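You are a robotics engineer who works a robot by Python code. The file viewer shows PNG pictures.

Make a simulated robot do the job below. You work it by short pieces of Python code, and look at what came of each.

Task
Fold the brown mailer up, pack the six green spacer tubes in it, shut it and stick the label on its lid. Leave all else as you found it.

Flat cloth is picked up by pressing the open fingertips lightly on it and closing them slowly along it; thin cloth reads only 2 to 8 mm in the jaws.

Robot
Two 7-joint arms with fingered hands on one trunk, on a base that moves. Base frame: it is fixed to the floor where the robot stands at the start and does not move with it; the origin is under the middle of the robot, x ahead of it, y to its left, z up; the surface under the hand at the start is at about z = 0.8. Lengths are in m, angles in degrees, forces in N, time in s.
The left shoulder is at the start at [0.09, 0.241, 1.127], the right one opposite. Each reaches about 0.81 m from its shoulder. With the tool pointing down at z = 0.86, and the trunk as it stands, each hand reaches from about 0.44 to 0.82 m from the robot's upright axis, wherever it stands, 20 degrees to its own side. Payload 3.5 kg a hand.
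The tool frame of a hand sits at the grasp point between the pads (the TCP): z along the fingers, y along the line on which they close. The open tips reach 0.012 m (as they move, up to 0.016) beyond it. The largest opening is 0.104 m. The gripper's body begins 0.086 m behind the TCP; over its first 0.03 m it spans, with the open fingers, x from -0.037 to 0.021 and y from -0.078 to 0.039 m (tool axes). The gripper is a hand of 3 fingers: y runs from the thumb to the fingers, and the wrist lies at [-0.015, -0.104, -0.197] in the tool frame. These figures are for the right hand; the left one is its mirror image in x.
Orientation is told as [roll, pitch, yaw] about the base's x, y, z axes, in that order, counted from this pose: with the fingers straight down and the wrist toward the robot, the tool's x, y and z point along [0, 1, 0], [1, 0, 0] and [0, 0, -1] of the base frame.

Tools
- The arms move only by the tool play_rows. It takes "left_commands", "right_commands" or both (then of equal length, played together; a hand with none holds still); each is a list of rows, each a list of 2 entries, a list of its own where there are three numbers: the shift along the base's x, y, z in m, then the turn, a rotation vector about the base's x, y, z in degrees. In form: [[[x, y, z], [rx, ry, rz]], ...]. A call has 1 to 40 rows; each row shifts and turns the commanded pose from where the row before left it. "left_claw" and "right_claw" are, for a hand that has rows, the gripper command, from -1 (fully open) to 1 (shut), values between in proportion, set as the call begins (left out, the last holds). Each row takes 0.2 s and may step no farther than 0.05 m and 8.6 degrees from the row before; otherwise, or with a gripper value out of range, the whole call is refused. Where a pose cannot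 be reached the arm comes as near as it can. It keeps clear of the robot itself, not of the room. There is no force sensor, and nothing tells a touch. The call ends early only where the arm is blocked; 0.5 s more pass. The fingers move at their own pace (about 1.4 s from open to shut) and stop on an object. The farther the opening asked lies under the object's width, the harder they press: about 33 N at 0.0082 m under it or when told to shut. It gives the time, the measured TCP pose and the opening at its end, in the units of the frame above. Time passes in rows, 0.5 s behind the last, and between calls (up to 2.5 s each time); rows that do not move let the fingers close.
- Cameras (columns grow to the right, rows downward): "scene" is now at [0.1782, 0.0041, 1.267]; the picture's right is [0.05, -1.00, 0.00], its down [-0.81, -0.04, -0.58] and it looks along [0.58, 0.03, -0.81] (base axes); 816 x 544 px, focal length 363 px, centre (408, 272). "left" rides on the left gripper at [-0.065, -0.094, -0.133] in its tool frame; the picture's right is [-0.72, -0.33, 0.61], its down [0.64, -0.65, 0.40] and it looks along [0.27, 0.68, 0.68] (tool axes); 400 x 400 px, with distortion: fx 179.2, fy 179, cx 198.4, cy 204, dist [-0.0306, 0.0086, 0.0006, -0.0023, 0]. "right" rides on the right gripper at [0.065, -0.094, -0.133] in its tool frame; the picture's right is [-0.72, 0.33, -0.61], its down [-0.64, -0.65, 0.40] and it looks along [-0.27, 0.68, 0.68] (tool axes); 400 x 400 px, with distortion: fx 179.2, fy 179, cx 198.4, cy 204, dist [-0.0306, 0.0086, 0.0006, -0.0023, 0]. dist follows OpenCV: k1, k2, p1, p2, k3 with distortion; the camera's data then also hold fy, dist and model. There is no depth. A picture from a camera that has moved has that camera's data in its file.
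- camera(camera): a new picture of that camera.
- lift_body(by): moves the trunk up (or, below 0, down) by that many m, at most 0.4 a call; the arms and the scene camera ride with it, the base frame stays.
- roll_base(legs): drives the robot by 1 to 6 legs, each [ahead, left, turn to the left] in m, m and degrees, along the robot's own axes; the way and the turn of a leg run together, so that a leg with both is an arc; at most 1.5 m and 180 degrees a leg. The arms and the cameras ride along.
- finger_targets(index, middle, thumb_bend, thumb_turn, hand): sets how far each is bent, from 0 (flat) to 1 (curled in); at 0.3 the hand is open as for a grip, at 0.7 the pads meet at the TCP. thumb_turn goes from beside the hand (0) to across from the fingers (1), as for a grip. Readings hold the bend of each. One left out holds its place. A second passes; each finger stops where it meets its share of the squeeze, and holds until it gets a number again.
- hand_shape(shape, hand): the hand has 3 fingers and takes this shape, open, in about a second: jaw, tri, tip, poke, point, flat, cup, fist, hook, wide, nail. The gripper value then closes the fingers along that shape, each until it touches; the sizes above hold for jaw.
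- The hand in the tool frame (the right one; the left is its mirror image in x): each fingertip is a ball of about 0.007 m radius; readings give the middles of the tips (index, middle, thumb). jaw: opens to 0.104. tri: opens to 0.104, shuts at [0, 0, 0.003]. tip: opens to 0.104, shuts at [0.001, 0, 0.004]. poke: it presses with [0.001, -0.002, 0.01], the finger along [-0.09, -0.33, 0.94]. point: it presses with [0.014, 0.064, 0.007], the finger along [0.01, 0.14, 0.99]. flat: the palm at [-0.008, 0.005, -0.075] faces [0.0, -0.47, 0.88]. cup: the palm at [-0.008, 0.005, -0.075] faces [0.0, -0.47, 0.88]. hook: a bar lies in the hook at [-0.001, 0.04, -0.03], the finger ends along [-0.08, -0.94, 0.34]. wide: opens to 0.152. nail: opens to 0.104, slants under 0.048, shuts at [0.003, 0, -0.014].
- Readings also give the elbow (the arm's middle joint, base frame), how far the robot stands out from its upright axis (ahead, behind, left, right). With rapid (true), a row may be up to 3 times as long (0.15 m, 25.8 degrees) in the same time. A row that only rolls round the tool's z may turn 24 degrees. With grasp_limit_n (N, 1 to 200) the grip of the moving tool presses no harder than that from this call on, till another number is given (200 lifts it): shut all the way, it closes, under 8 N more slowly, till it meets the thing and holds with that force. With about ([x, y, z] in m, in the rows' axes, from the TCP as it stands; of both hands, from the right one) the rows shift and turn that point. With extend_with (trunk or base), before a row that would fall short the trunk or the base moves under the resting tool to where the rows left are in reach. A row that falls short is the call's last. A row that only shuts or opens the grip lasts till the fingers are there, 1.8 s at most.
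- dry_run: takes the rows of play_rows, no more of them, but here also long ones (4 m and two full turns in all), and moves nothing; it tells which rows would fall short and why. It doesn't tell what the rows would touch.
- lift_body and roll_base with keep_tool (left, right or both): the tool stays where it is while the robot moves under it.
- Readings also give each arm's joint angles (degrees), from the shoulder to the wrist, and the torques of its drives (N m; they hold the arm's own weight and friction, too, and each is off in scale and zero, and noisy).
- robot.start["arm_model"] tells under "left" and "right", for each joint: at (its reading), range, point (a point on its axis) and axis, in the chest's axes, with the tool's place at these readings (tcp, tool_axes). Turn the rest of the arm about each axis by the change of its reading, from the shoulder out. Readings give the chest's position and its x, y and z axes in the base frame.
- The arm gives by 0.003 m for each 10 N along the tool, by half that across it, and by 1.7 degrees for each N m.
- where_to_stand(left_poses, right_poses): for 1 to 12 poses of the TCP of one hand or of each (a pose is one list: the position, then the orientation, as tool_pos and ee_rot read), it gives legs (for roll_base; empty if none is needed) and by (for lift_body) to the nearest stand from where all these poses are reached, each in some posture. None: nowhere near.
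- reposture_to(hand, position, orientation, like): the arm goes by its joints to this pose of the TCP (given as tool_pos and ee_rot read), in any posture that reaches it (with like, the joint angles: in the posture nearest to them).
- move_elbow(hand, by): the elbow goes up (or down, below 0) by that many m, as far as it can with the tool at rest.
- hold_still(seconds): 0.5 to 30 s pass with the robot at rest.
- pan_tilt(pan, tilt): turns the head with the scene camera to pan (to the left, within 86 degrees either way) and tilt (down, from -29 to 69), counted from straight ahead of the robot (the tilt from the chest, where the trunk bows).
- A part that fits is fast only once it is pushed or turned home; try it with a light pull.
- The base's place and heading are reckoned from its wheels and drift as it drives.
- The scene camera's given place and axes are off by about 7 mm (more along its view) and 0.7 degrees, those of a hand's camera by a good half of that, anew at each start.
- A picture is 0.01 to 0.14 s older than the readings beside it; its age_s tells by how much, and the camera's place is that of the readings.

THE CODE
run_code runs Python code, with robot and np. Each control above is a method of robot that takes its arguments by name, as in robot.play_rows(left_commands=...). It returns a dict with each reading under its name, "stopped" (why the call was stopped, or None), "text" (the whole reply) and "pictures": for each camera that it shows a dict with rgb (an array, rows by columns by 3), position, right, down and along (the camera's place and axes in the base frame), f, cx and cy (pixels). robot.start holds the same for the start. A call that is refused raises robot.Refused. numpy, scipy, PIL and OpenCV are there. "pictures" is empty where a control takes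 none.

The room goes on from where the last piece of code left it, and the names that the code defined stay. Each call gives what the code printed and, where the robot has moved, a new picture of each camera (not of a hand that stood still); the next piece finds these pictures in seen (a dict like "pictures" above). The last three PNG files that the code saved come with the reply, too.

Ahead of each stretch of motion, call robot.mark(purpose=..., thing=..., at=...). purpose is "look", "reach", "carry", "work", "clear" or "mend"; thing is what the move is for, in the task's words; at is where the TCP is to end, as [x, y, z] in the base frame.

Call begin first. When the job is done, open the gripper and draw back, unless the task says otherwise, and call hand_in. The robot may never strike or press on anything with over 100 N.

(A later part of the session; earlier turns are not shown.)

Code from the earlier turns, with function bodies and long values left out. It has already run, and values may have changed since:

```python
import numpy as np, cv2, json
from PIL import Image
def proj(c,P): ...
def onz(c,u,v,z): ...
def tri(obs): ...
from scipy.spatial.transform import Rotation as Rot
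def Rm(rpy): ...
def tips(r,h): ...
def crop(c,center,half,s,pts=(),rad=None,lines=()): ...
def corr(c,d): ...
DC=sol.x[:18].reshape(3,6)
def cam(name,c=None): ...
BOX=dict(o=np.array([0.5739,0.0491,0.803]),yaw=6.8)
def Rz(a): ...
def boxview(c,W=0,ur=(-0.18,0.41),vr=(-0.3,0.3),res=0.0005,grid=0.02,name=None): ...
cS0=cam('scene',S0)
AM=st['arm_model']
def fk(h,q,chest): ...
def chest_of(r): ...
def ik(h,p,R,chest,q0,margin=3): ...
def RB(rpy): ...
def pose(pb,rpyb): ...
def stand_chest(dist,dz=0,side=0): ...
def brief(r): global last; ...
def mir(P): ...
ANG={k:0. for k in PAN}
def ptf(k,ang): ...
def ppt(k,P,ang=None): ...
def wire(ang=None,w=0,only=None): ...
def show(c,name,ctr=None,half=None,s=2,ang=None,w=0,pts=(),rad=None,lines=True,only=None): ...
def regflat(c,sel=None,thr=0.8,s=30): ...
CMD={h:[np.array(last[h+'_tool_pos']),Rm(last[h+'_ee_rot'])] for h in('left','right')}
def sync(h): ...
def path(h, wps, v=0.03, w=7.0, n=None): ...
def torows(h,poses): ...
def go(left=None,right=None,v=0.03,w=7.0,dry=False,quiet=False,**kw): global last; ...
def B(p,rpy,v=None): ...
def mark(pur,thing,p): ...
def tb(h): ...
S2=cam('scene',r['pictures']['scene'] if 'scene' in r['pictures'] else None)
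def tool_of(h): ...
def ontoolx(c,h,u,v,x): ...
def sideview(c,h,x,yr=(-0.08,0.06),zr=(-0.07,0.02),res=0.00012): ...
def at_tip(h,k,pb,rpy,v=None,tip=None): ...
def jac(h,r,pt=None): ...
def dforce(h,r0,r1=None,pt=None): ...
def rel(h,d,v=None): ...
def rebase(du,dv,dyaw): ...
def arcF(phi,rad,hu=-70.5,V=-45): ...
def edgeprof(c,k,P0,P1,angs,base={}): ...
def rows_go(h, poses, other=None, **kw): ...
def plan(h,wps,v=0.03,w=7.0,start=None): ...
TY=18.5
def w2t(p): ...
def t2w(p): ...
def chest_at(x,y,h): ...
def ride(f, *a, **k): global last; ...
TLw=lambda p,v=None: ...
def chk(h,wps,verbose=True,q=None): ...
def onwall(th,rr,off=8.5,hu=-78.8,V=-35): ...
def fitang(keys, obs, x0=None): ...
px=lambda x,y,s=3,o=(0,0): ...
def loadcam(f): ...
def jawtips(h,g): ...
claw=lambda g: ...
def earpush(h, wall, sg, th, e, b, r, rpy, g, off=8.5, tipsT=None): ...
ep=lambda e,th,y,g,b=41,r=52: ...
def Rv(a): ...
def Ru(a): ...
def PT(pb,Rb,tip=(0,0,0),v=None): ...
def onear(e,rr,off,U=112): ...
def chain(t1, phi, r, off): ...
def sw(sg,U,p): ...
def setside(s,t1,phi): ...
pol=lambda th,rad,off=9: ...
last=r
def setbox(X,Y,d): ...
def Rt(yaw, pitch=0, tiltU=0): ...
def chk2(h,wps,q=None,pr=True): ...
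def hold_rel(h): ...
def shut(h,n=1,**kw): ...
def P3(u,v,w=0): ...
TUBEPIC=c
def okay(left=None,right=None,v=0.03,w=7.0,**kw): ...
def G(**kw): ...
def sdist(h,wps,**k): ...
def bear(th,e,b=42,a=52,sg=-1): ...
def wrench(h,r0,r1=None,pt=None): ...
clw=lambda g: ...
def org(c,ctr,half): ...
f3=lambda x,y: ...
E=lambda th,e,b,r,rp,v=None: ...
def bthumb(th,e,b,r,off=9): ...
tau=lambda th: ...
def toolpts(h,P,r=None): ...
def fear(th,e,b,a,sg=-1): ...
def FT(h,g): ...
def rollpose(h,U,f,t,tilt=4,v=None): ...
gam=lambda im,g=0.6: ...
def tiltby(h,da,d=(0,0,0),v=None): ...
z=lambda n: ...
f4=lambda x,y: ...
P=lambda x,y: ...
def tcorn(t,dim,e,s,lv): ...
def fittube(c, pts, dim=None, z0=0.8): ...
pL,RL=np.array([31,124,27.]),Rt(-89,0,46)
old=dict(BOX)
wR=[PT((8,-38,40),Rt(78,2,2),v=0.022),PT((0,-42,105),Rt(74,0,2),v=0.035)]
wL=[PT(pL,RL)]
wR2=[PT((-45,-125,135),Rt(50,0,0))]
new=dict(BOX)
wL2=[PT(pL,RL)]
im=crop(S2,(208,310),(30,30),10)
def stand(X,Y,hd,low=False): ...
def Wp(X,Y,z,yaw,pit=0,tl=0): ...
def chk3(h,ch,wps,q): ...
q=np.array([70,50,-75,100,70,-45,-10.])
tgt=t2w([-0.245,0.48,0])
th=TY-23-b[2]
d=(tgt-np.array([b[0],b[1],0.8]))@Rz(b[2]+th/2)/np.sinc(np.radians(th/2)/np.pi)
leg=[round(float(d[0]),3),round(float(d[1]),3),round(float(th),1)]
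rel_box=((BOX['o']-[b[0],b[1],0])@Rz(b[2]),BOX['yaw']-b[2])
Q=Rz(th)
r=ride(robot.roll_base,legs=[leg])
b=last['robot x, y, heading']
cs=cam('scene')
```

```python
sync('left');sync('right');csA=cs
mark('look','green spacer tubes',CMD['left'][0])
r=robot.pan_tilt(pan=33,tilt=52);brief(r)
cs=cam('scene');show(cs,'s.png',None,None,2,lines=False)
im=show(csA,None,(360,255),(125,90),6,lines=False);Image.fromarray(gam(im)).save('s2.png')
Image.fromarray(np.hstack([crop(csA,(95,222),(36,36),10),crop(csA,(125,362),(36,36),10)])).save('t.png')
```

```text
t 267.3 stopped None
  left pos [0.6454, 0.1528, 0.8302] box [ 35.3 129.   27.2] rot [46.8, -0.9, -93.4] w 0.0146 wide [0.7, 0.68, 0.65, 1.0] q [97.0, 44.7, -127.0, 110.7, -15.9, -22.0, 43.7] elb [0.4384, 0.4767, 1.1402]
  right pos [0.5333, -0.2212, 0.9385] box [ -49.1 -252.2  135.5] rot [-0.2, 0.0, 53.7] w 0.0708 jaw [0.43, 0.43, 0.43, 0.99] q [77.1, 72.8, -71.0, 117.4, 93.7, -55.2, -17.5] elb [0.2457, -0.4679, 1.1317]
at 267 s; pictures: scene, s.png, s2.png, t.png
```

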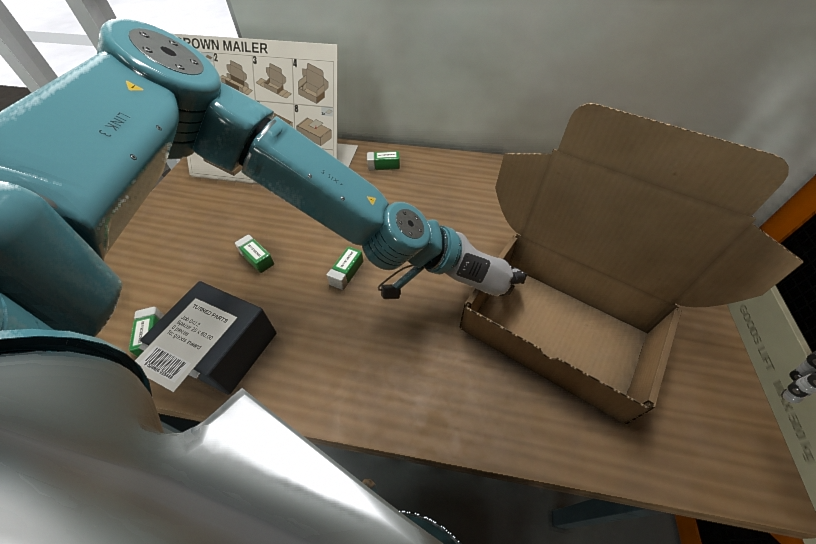

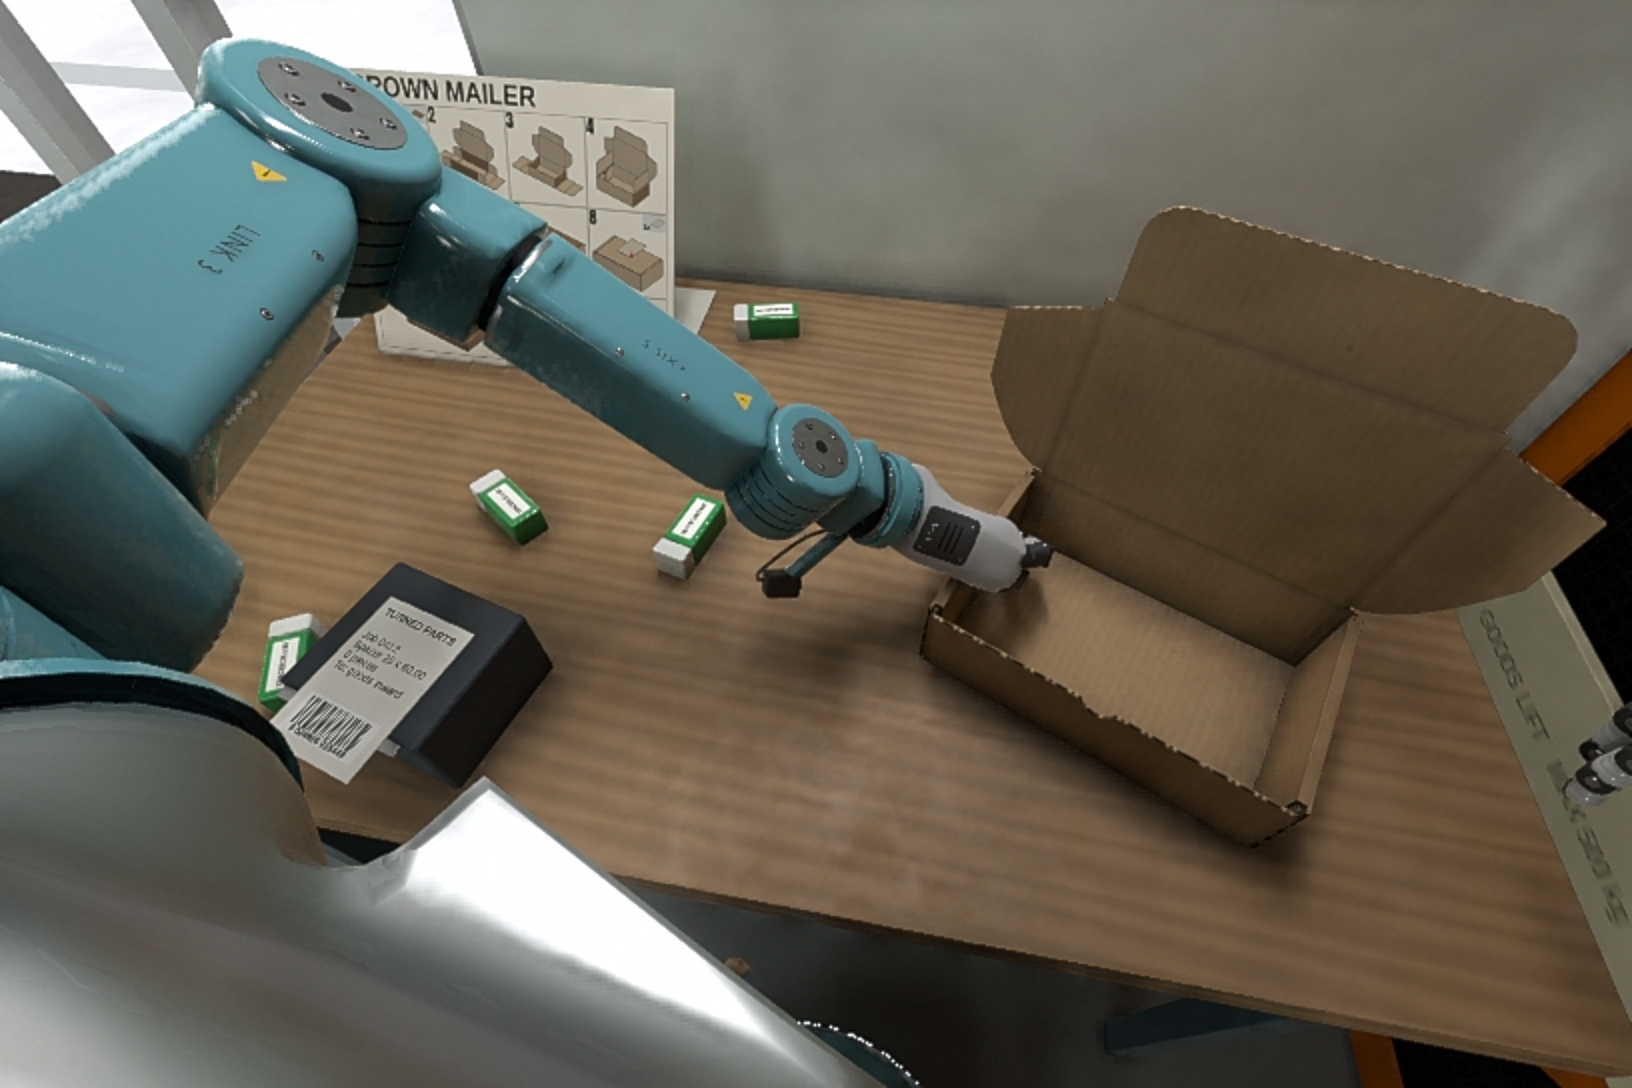

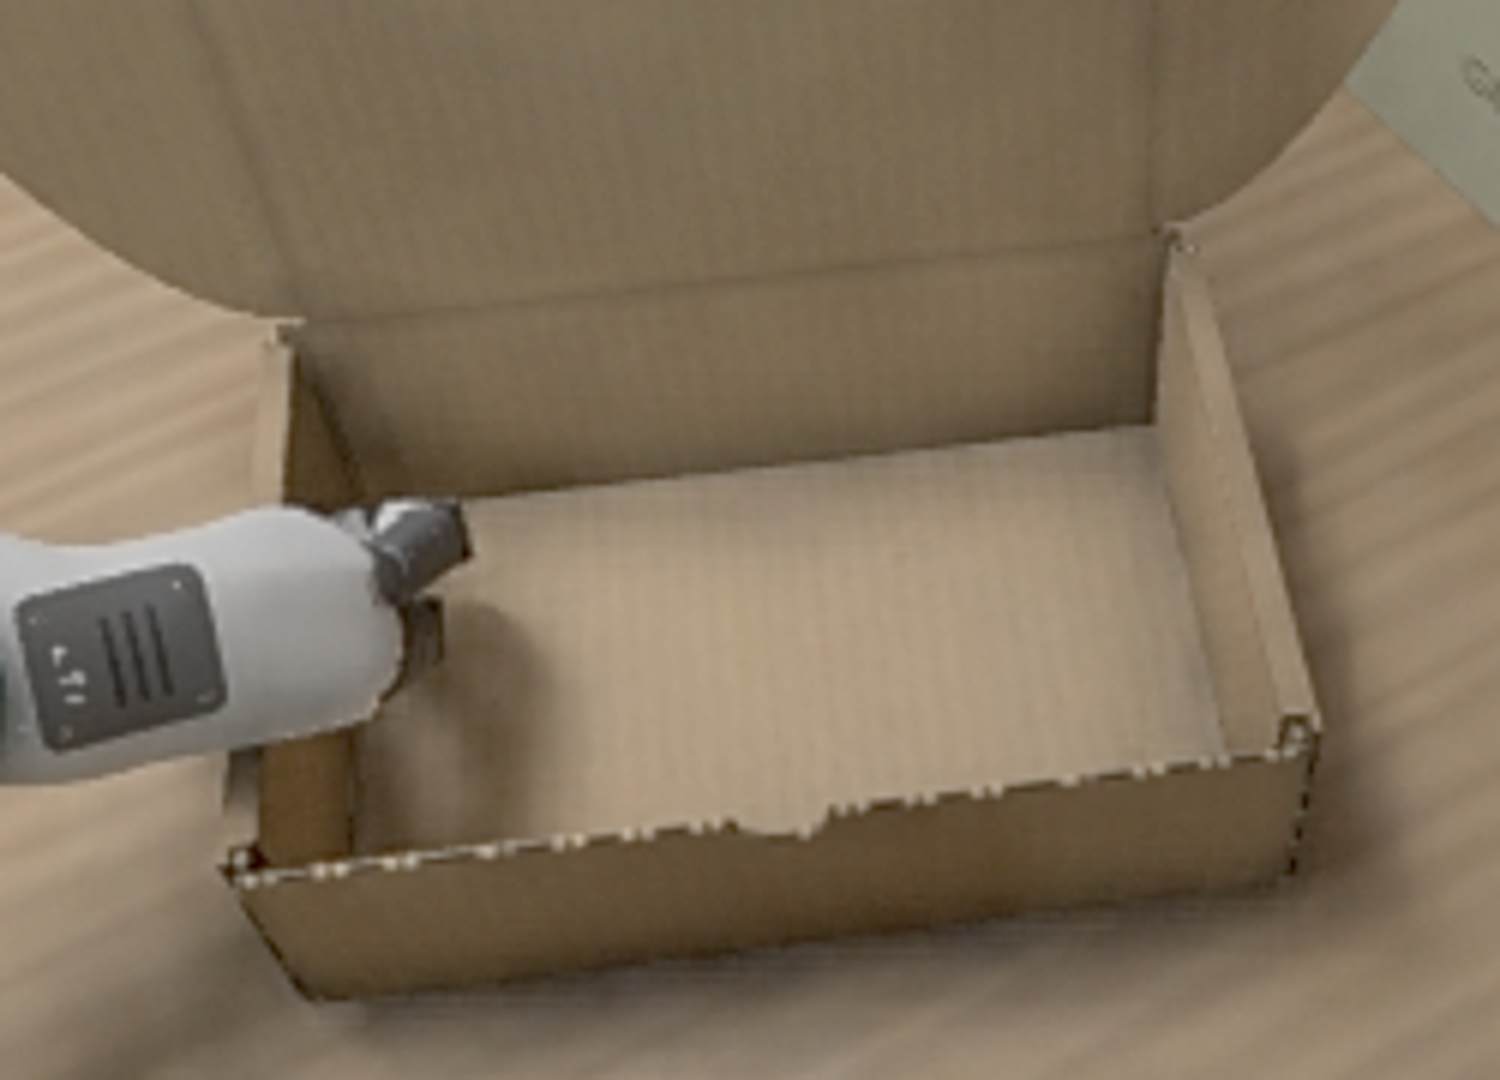

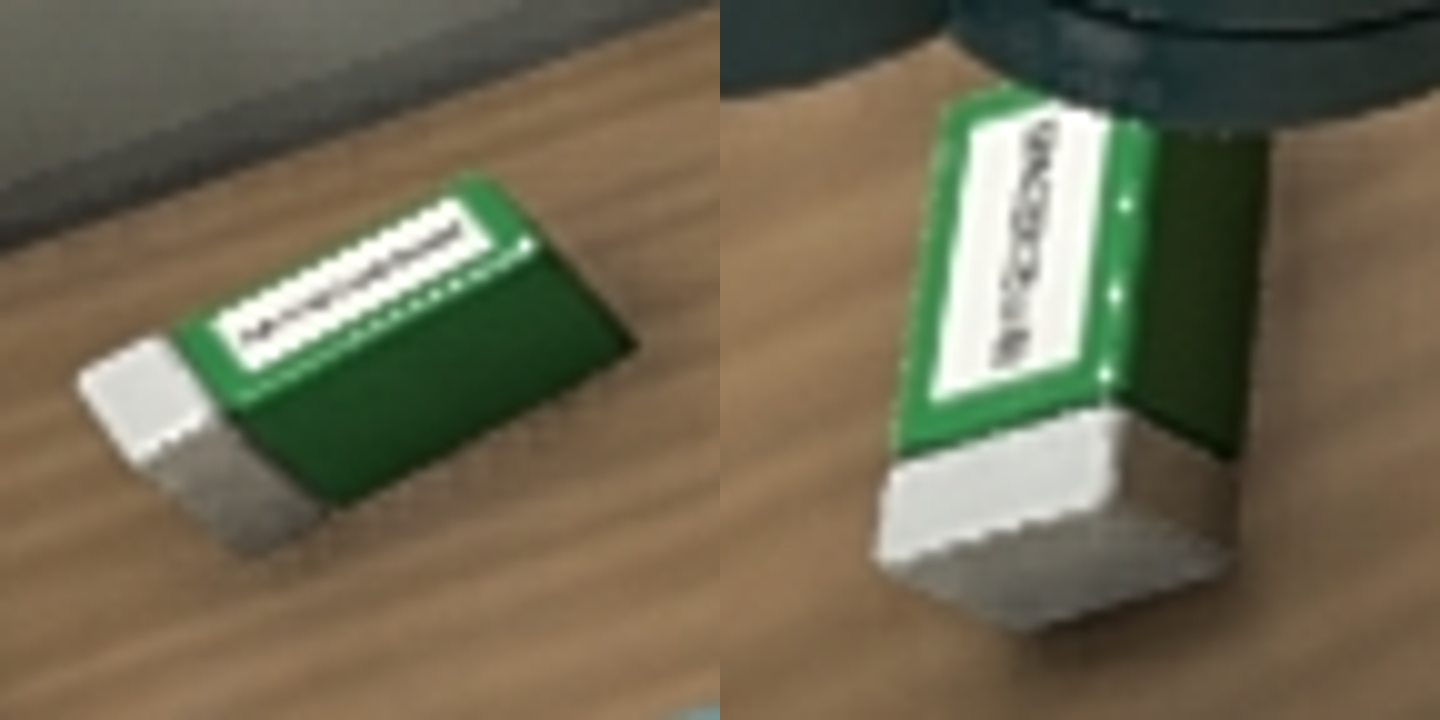

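```python
o=(235,165);P=lambda x,y:px(x,y,6,o)
obs=[(csA,'F',(-151.7,122.3,-1.5),P(240,880)),(csA,'F',(-151.7,-122.3,-1.5),P(1308,750)),(csA,'F',(-78.8,122.3,-3),P(320,1000)),(csA,'F',(-78.8,-122.3,-3),P(1285,880)),
(csA,'oL',(-79.5,198.6,-3),P(219,866)),(csA,'oR',(-79.5,-198.6,-3),P(1320,718)),(csA,'base',(77.3,-117.8,0),P(1158,422)),(csA,'oL',(79.5,198.6,-3),P(264,342)),(csA,'oR',(79.5,-198.6,-3),P(1198,245))]
f,res=fitang(['du','dv','dyaw','F'],obs,[0,0,0,84]);print(f,res)
rebase(f['du'],f['dv'],f['dyaw']);ANG['F']=f['F'];print(BOX,tb('left'))
DIM=(0.070,0.028,0.028)
def TPts(d,o,s=10): return [(e,lv,np.array(px(x,y,s,o))) for e,lv,x,y in d]
print('T4',fittube(csA,TPts([(1,1,75,380),(1,1,137,467),(1,0,250,560),(-1,1,478,167),(-1,1,537,243),(-1,0,640,347)],(59,186)),DIM))
print('T1',fittube(csA,TPts([(1,1,153,565),(1,1,388,505),(1,0,300,635),(1,0,520,570),(-1,1,225,98)],(89,326)),DIM))
print('floor bit',onz(cs,368,482,0),onz(cS0,276,534,0))
CT=[(383,160),(345,268),(255,253),(145,330)]
ims=[crop(cs,q,(36,36),10) for q in CT]
Image.fromarray(np.vstack([np.hstack(ims[:2]),np.hstack(ims[2:])])).save('t.png')
show(cs,'s2.png',[0,0,0.08],(190,175),4,lines=True)
Image.fromarray(gam(np.hstack([crop(cs,(375,490),(50,50),7),crop(cS0,(290,494),(50,50),7)]))).save('f.png')
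```

```text
{'du': np.float64(-0.0), 'dv': np.float64(5.4), 'dyaw': np.float64(-1.8), 'F': np.float64(84.8)} [-0.3  0.3  0.  -0.3  1.4  0.4 -1.2 -0.1 -0.1 -0.9  0.5  0.9 -0.1  0.1
 -0.4  0.2  0.2 -0.4]
{'o': array([0.60114394, 0.03212541, 0.803     ]), 'yaw': np.float64(-6.0)} [[ 27.5 114.4  21.3]
 [ 41.  113.5  34.3]
 [ 32.8 131.5  28.8]]
T4 (array([  0.83839022,   0.49141934, 123.98578798]), np.float64(0.7245892703516574))
T1 (array([   0.54130643,    0.38722453, -175.91922281]), np.float64(0.7094777569897133))
floor bit [0.34200413 0.30217425 0.        ] [0.14775572 0.38744118 0.        ]
at 267 s; pictures: t.png, s2.png, f.png
```

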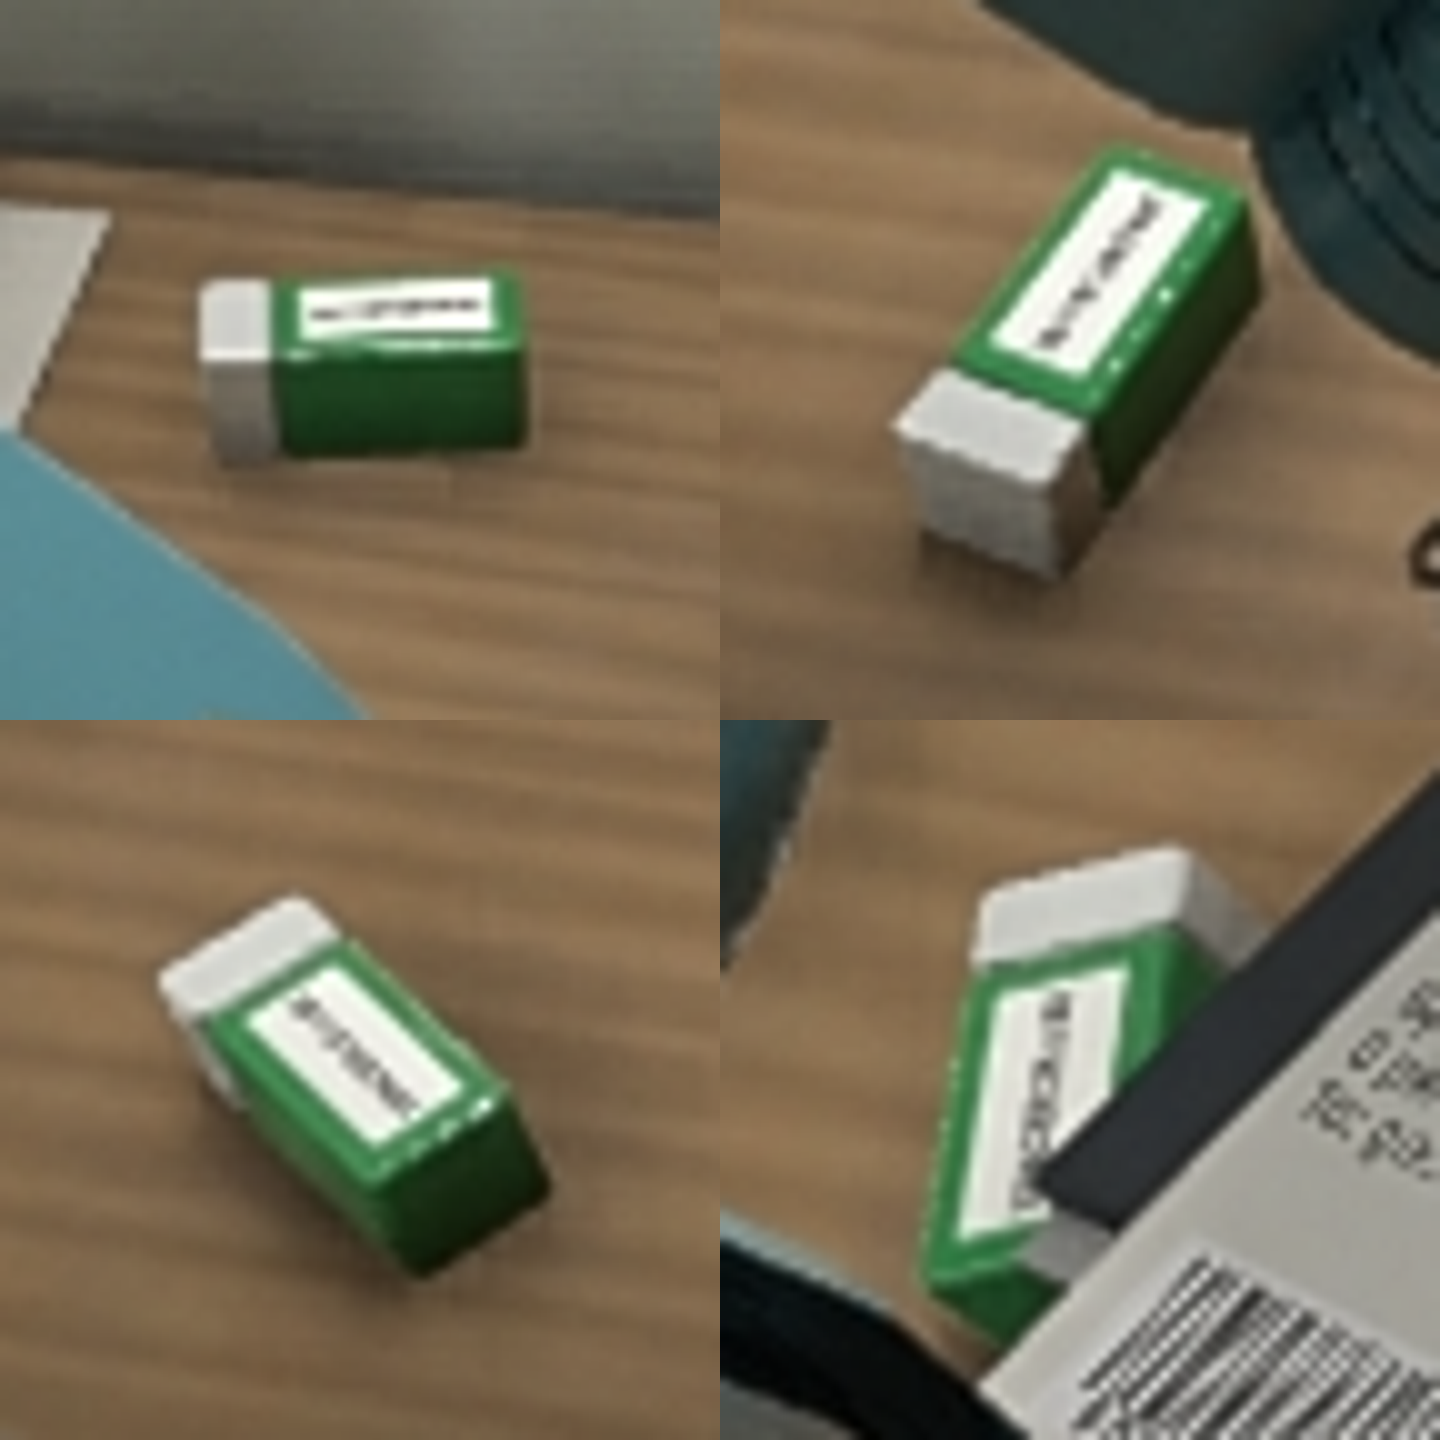

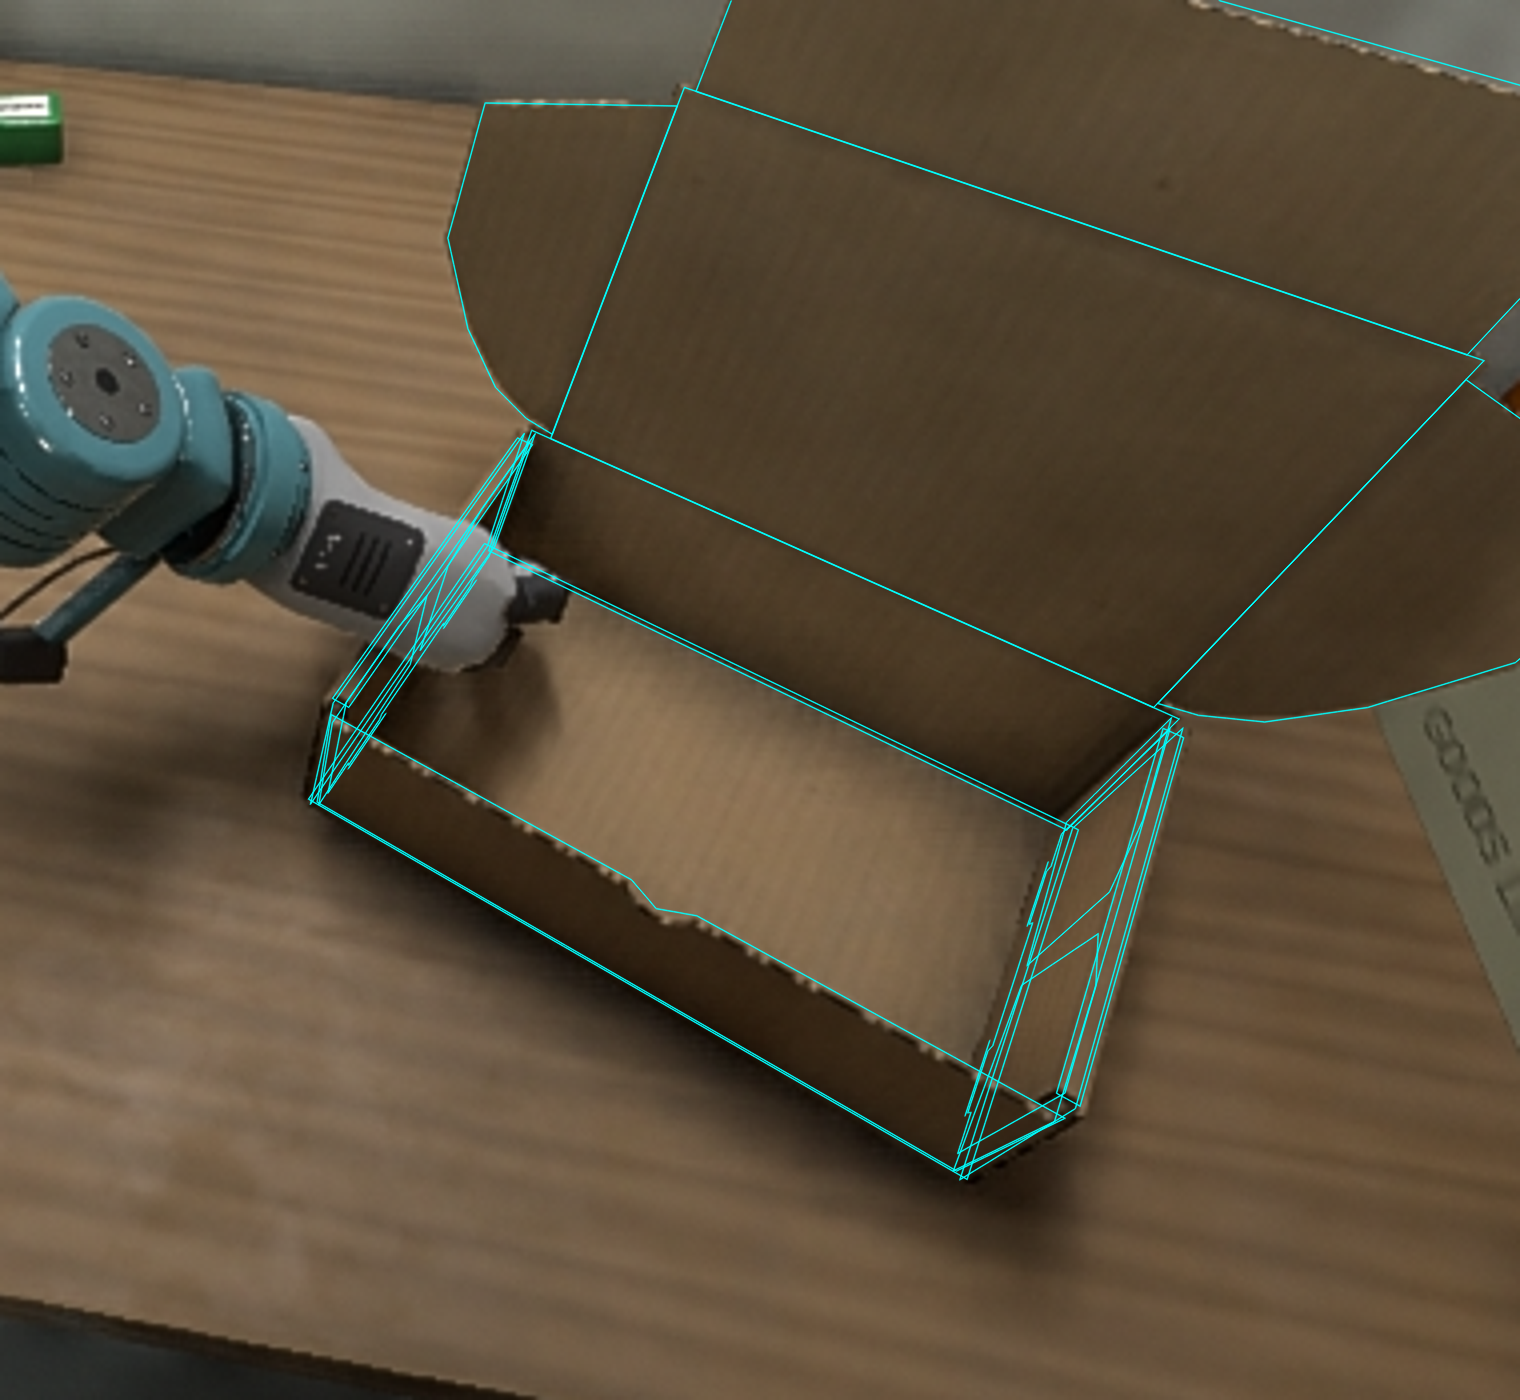

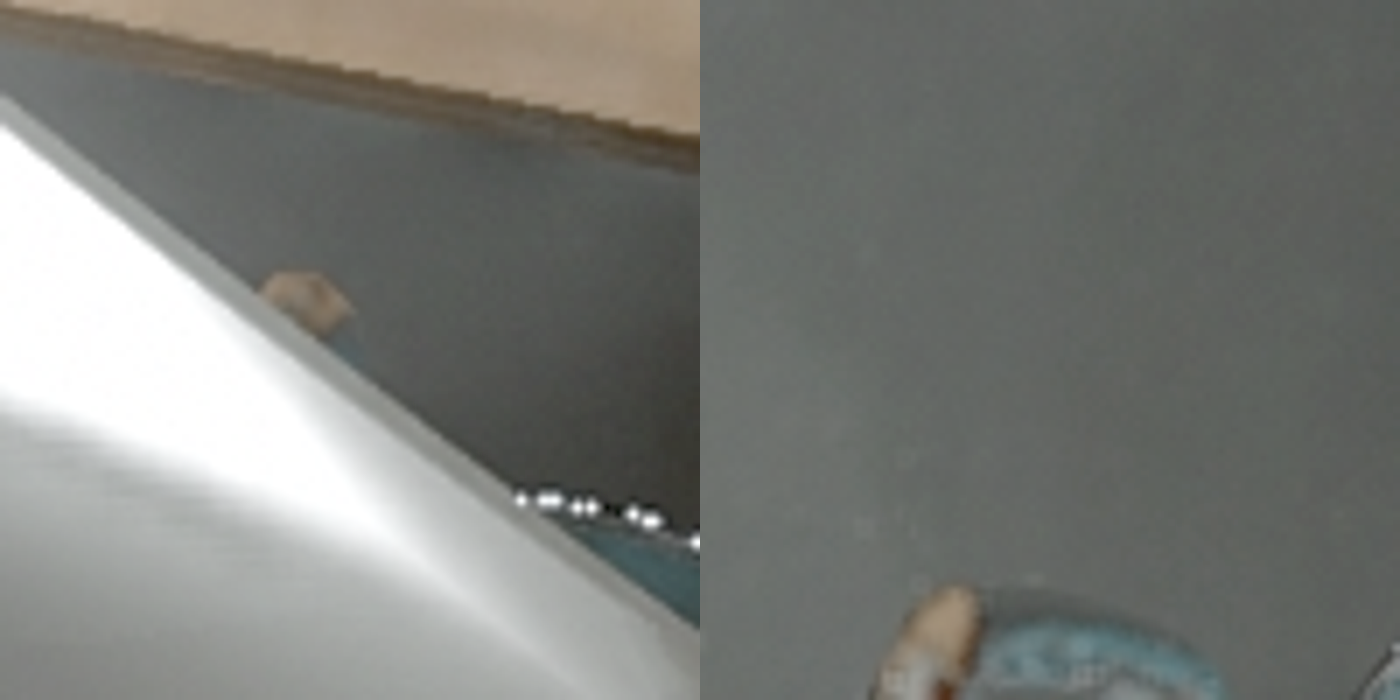

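```python
TUB={}
TUB[4]=fittube(cs,TPts([(1,1,200,283),(1,1,200,360),(1,0,215,466),(-1,1,518,267),(-1,1,530,348),(-1,0,525,448)],(347,124)),DIM)[0]
TUB[1]=fittube(cs,TPts([(1,1,171,428),(1,1,322,487),(1,0,203,532),(1,0,342,583),(-1,1,395,142),(-1,1,528,192),(-1,0,545,300)],(309,232)),DIM)[0]
TUB[3]=fittube(cs,TPts([(1,1,157,260),(1,1,297,173),(-1,1,375,463),(-1,1,513,368),(-1,0,422,560),(-1,0,553,472)],(219,217)),DIM)[0]
pp=[onz(cs,*px(x,y,10,(109,294)),0.828) for x,y in[(265,172),(468,125),(197,565)]];print([w2t(p).round(4) for p in pp],np.linalg.norm(pp[0]-pp[1]),np.linalg.norm(pp[0]-pp[2]))
d=pp[0]-pp[2];a=np.arctan2(d[1],d[0]);TUB[5]=np.array([*((pp[0]+pp[2])/2+0.014*np.array([np.sin(a),-np.cos(a),0]))[:2],np.degrees(a)])
for k,t in TUB.items(): print(k,t.round(4),w2t([*t[:2],.8]).round(3),round(t[2]-TY))
# card corner
print('card',w2t(onz(csA,26,257,0.8)),w2t(onz(csA,50,222,0.8)),w2t(onz(cs,357,146,0.8)),w2t(onz(cs,190,176,0.8)))
print(tri([(cs,337,44),(TUBEPIC,138,4)]),w2t(tri([(cs,337,44),(TUBEPIC,138,4)])[0]))
def WP(p,yaw,pit=0,roll=0,v=None):
    x=(np.array(p,float),Rm([roll,pit,yaw]));return x if v is None else x+(v,)
t=TUB[4];h='left'
w=[rel(h,(0,0,1),0.001),PT((22,126,70),Rt(-88,0,42),v=0.022),PT((10,150,115),Rt(-80,0,32),v=0.035),
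   WP([0.70,0.36,0.925],-20,-8,12,v=0.045),WP([t[0]-0.022,t[1]-0.014,0.875],t[2]-90,-15,v=0.045),WP([t[0],t[1],0.816],t[2]-90,-15,v=0.02)]
print(sdist(h,w));chk2(h,w);print(okay(left=w,w=8.4))
```

```text
[array([0.1206, 0.9301, 0.028 ]), array([0.1341, 0.9041, 0.028 ]), array([0.0592, 0.8976, 0.028 ])] 0.029276158469041857 0.06952168647396582
4 [  0.8385   0.4912 123.1265] [0.586 0.642 0.   ] 105
1 [  0.5413   0.3874 183.7052] [0.271 0.637 0.   ] 165
3 [ 0.4904  0.5509 75.7087] [0.275 0.809 0.   ] 57
5 [ 0.2917  0.5823 46.3721] [0.096 0.901 0.   ] 28
card [0.5800087  0.76153748 0.        ] [0.65231617 0.72075605 0.        ] [0.6509947  0.72229106 0.        ] [0.47362811 1.06092381 0.        ]
(array([0.87966148, 0.60682155, 1.01993515]), [array([ 0.6, -0.8]), array([-0.4,  0.9])]) [0.66178807 0.73817953 0.21993515]
[0.378 0.378 0.368 0.36  0.352 0.347 0.346 0.346 0.347 0.349 0.353 0.357
 0.363 0.37  0.379 0.388 0.401 0.414 0.429 0.445 0.462 0.481 0.501 0.519
 0.531 0.543 0.556]
    l [ 31. 124.  28.] [  97.   45. -127.  111.  -16.  -22.   44.] 0.0 elb [0.2  0.76 0.34]
    l [ 22. 126.  70.] [ 111.   44. -135.  115.   -6.  -17.   45.] 0.0 elb [0.2  0.76 0.4 ]
    l [ 10. 150. 115.] [ 128.   45. -145.  118.    7.   -9.   52.] 0.0 elb [0.18 0.77 0.46]
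    l [ 64. 336. 122.] [ 132.   56. -146.  108.   43.  -32.   64.] 0.0 elb [0.16 0.82 0.44]
    l [168. 465.  72.] [ 107.   41. -136.   67.   47.  -43.  101.] 0.0 elb [0.21 0.74 0.38]
    l [188. 481.  13.] [  94.   34. -134.   47.   51.  -33.   98.] 0.0 elb [0.21 0.7  0.33]
True
at 267 s; pictures: scene
```

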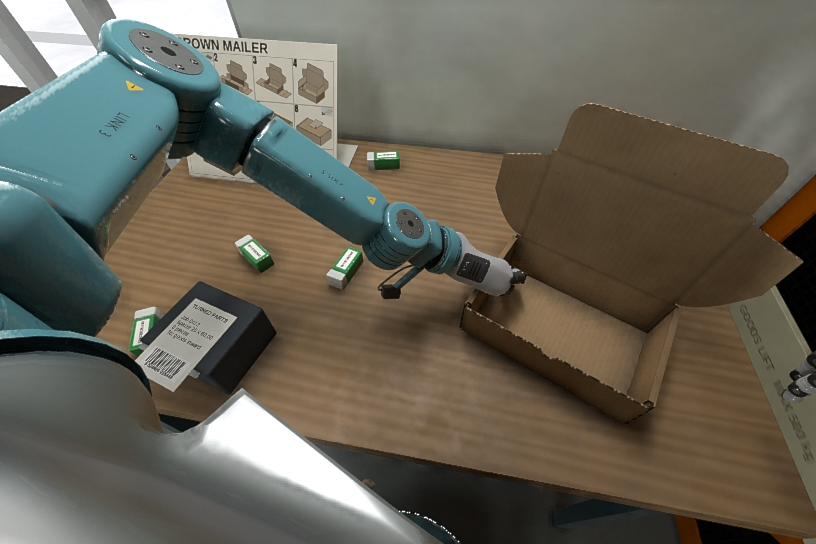

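```python
w=[rel(h,(0,0,1),0.001),PT((22,126,70),Rt(-88,0,42),v=0.022),PT((10,150,115),Rt(-80,0,32),v=0.035),
   WP([0.70,0.36,0.925],-20,-6,12,v=0.045),WP([t[0]-0.014,t[1]-0.009,0.875],t[2]-90,-12,v=0.045),WP([t[0],t[1],0.8205],t[2]-90,-12,v=0.02)]
mark('reach','green spacer tube 1 of 6',w[-1][0])
G(left=w,left_claw=clw(54),w=8.4)
print((tips(last,h)).round(4))
cs=cam('scene');cl=cam('left');cr=cam('right')
def tubelines(t,z0=0.8,R=None):
    C={(e,s,l):tcorn([*t[:3],z0],DIM,e,s,l) for e in(1,-1) for s in(1,-1) for l in(0,1)}
    return [(C[a],C[b]) for a in C for b in C if a<b and sum(x!=y for x,y in zip(a,b))==1]
def tshow(c,t,half=60,s=6):
    q=proj(c,np.array([t[0],t[1],0.814]))[0].round().astype(int);return crop(c,q,(half,half),s,lines=tubelines(t)),(q[0]-half,q[1]-half)
a,oa=tshow(cl,t);b,ob=tshow(cs,t,30,12);Image.fromarray(np.hstack([a,b])).save('t.png');print(oa,ob)
a=show(cr,None,(170,125),(80,80),5,lines=False);b=show(cs,None,[0,0.02,0.03],(100,100),4,lines=False)
Image.fromarray(gam(np.hstack([a,b]))).save('h.png')
```

```text
t 272.7 stopped None
  left pos [0.8381, 0.4902, 0.8226] box [187.8 480.3  19.6] rot [0.1, -12.0, 32.8] w 0.0535 wide [0.5, 0.5, 0.49, 1.0] q [89.5, 37.3, -115.2, 45.7, 49.8, -37.7, 82.4] elb [0.4615, 0.4418, 1.1123]
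  right pos [0.5333, -0.2212, 0.9384] box [ -41.  -259.   135.4] rot [-0.2, 0.0, 53.7] w 0.0708 jaw [0.43, 0.43, 0.43, 0.99] q [76.7, 72.8, -70.7, 117.3, 93.6, -55.2, -17.6] elb [0.2457, -0.4679, 1.1317]
  err left [-0.3 -1.1  2.1] [ 0.1  0.1 -0.3]
[[0.8703 0.5034 0.8261]
 [0.8614 0.518  0.8256]
 [0.8101 0.4721 0.8121]]
(np.int64(147), np.int64(176)) (np.int64(353), np.int64(131))
at 273 s; pictures: scene, left, t.png, h.png
```

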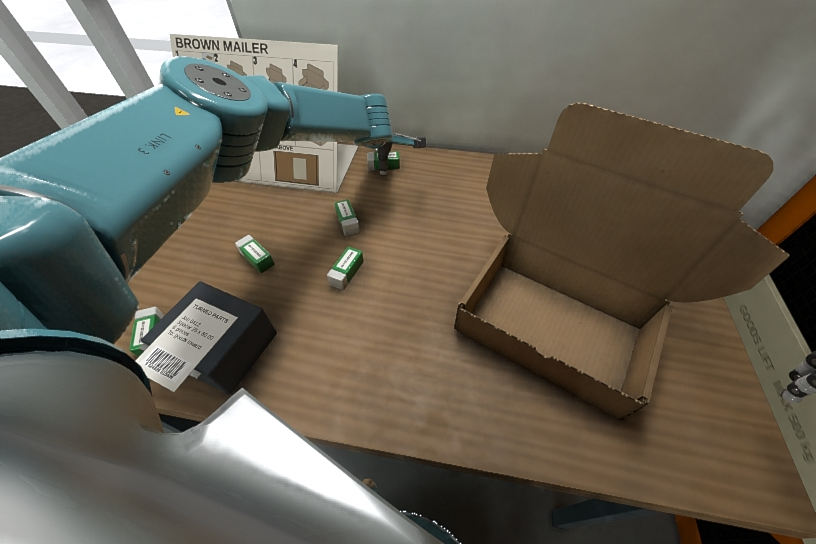

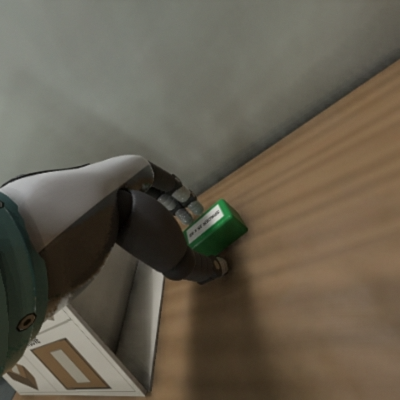

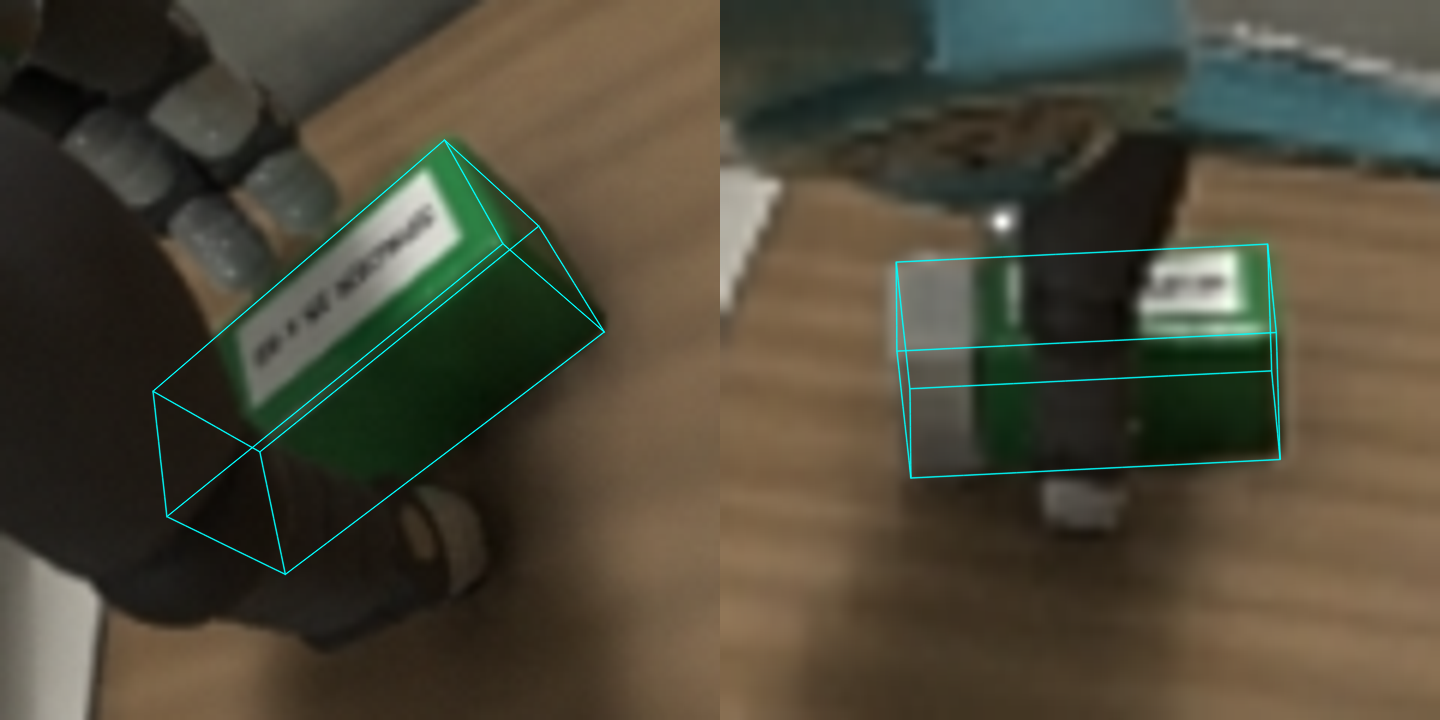

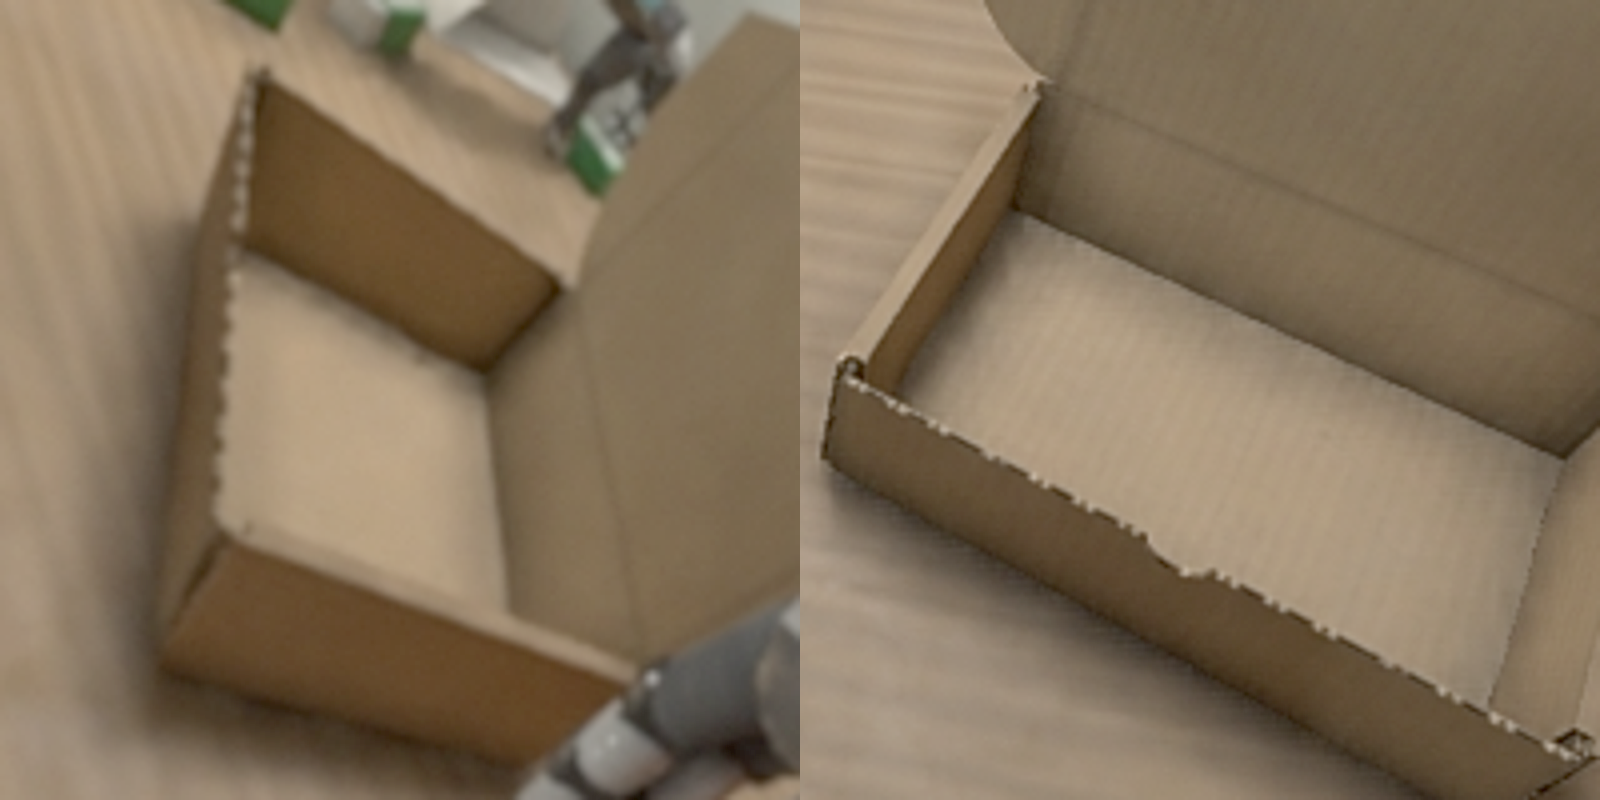

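```python
o=org(cs,[0,0.02,0.03],(100,100));P=lambda x,y:px(x,y,4,o)
obs=[(cs,'F',(-151.7,122.3,-1.5),P(48,378)),(cs,'F',(-78.8,122.3,-3),P(28,462)),(cs,'base',(77.3,117.8,0),P(214,208)),(cs,'base',(77.3,-117.8,0),P(767,457)),(cs,'oL',(-79.5,198.6,-3),P(38,360)),(cs,'oL',(79.5,198.6,-3),P(224,84))]
f,res=fitang(['du','dv','dyaw'],obs,[0,0,0]);print(f,res);rebase(f['du'],f['dv'],f['dyaw']);print(BOX)
show(cs,'s2.png',[0,0,0.08],(190,175),4,lines=True)
Image.fromarray(crop(cs,(346,217),(36,36),10)).save('t.png')
rr=last
mark('reach','green spacer tube 1 of 6 (grip)',CMD['left'][0])
shut('left',1,grasp_limit_n=15);print(tips(last,'left').round(4))
cl=cam('left');a,oa=tshow(cl,t);Image.fromarray(a).save('h.png');print(oa)
```

```text
{'du': np.float64(-1.7), 'dv': np.float64(9.1), 'dyaw': np.float64(1.8)} [-0.7 -0.4  0.9  1.  -1.2 -0.5 -0.5  0.7  0.9 -0.6  0.3 -0.1]
{'o': array([0.60040446, 0.04135325, 0.803     ]), 'yaw': np.float64(-4.2)}
t 274.5 stopped None
  left pos [0.8382, 0.4898, 0.8223] box [204.3 464.7  19.3] rot [0.0, -11.9, 32.7] w 0.0271 wide [0.61, 0.61, 0.6, 1.0] q [89.5, 37.3, -115.2, 45.7, 49.9, -37.7, 82.3] elb [0.4615, 0.4418, 1.1123]
  right pos [0.5333, -0.2212, 0.9383] box [ -47.7 -266.8  135.3] rot [-0.2, 0.0, 53.7] w 0.0708 jaw [0.43, 0.43, 0.43, 0.99] q [76.7, 72.8, -70.7, 117.3, 93.6, -55.2, -17.6] elb [0.2457, -0.4679, 1.1317]
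[[0.8573 0.495  0.8225]
 [0.8481 0.5094 0.8231]
 [0.8215 0.4789 0.8145]]
(np.int64(147), np.int64(176))
at 275 s; pictures: scene, left, s2.png, t.png, h.png
```

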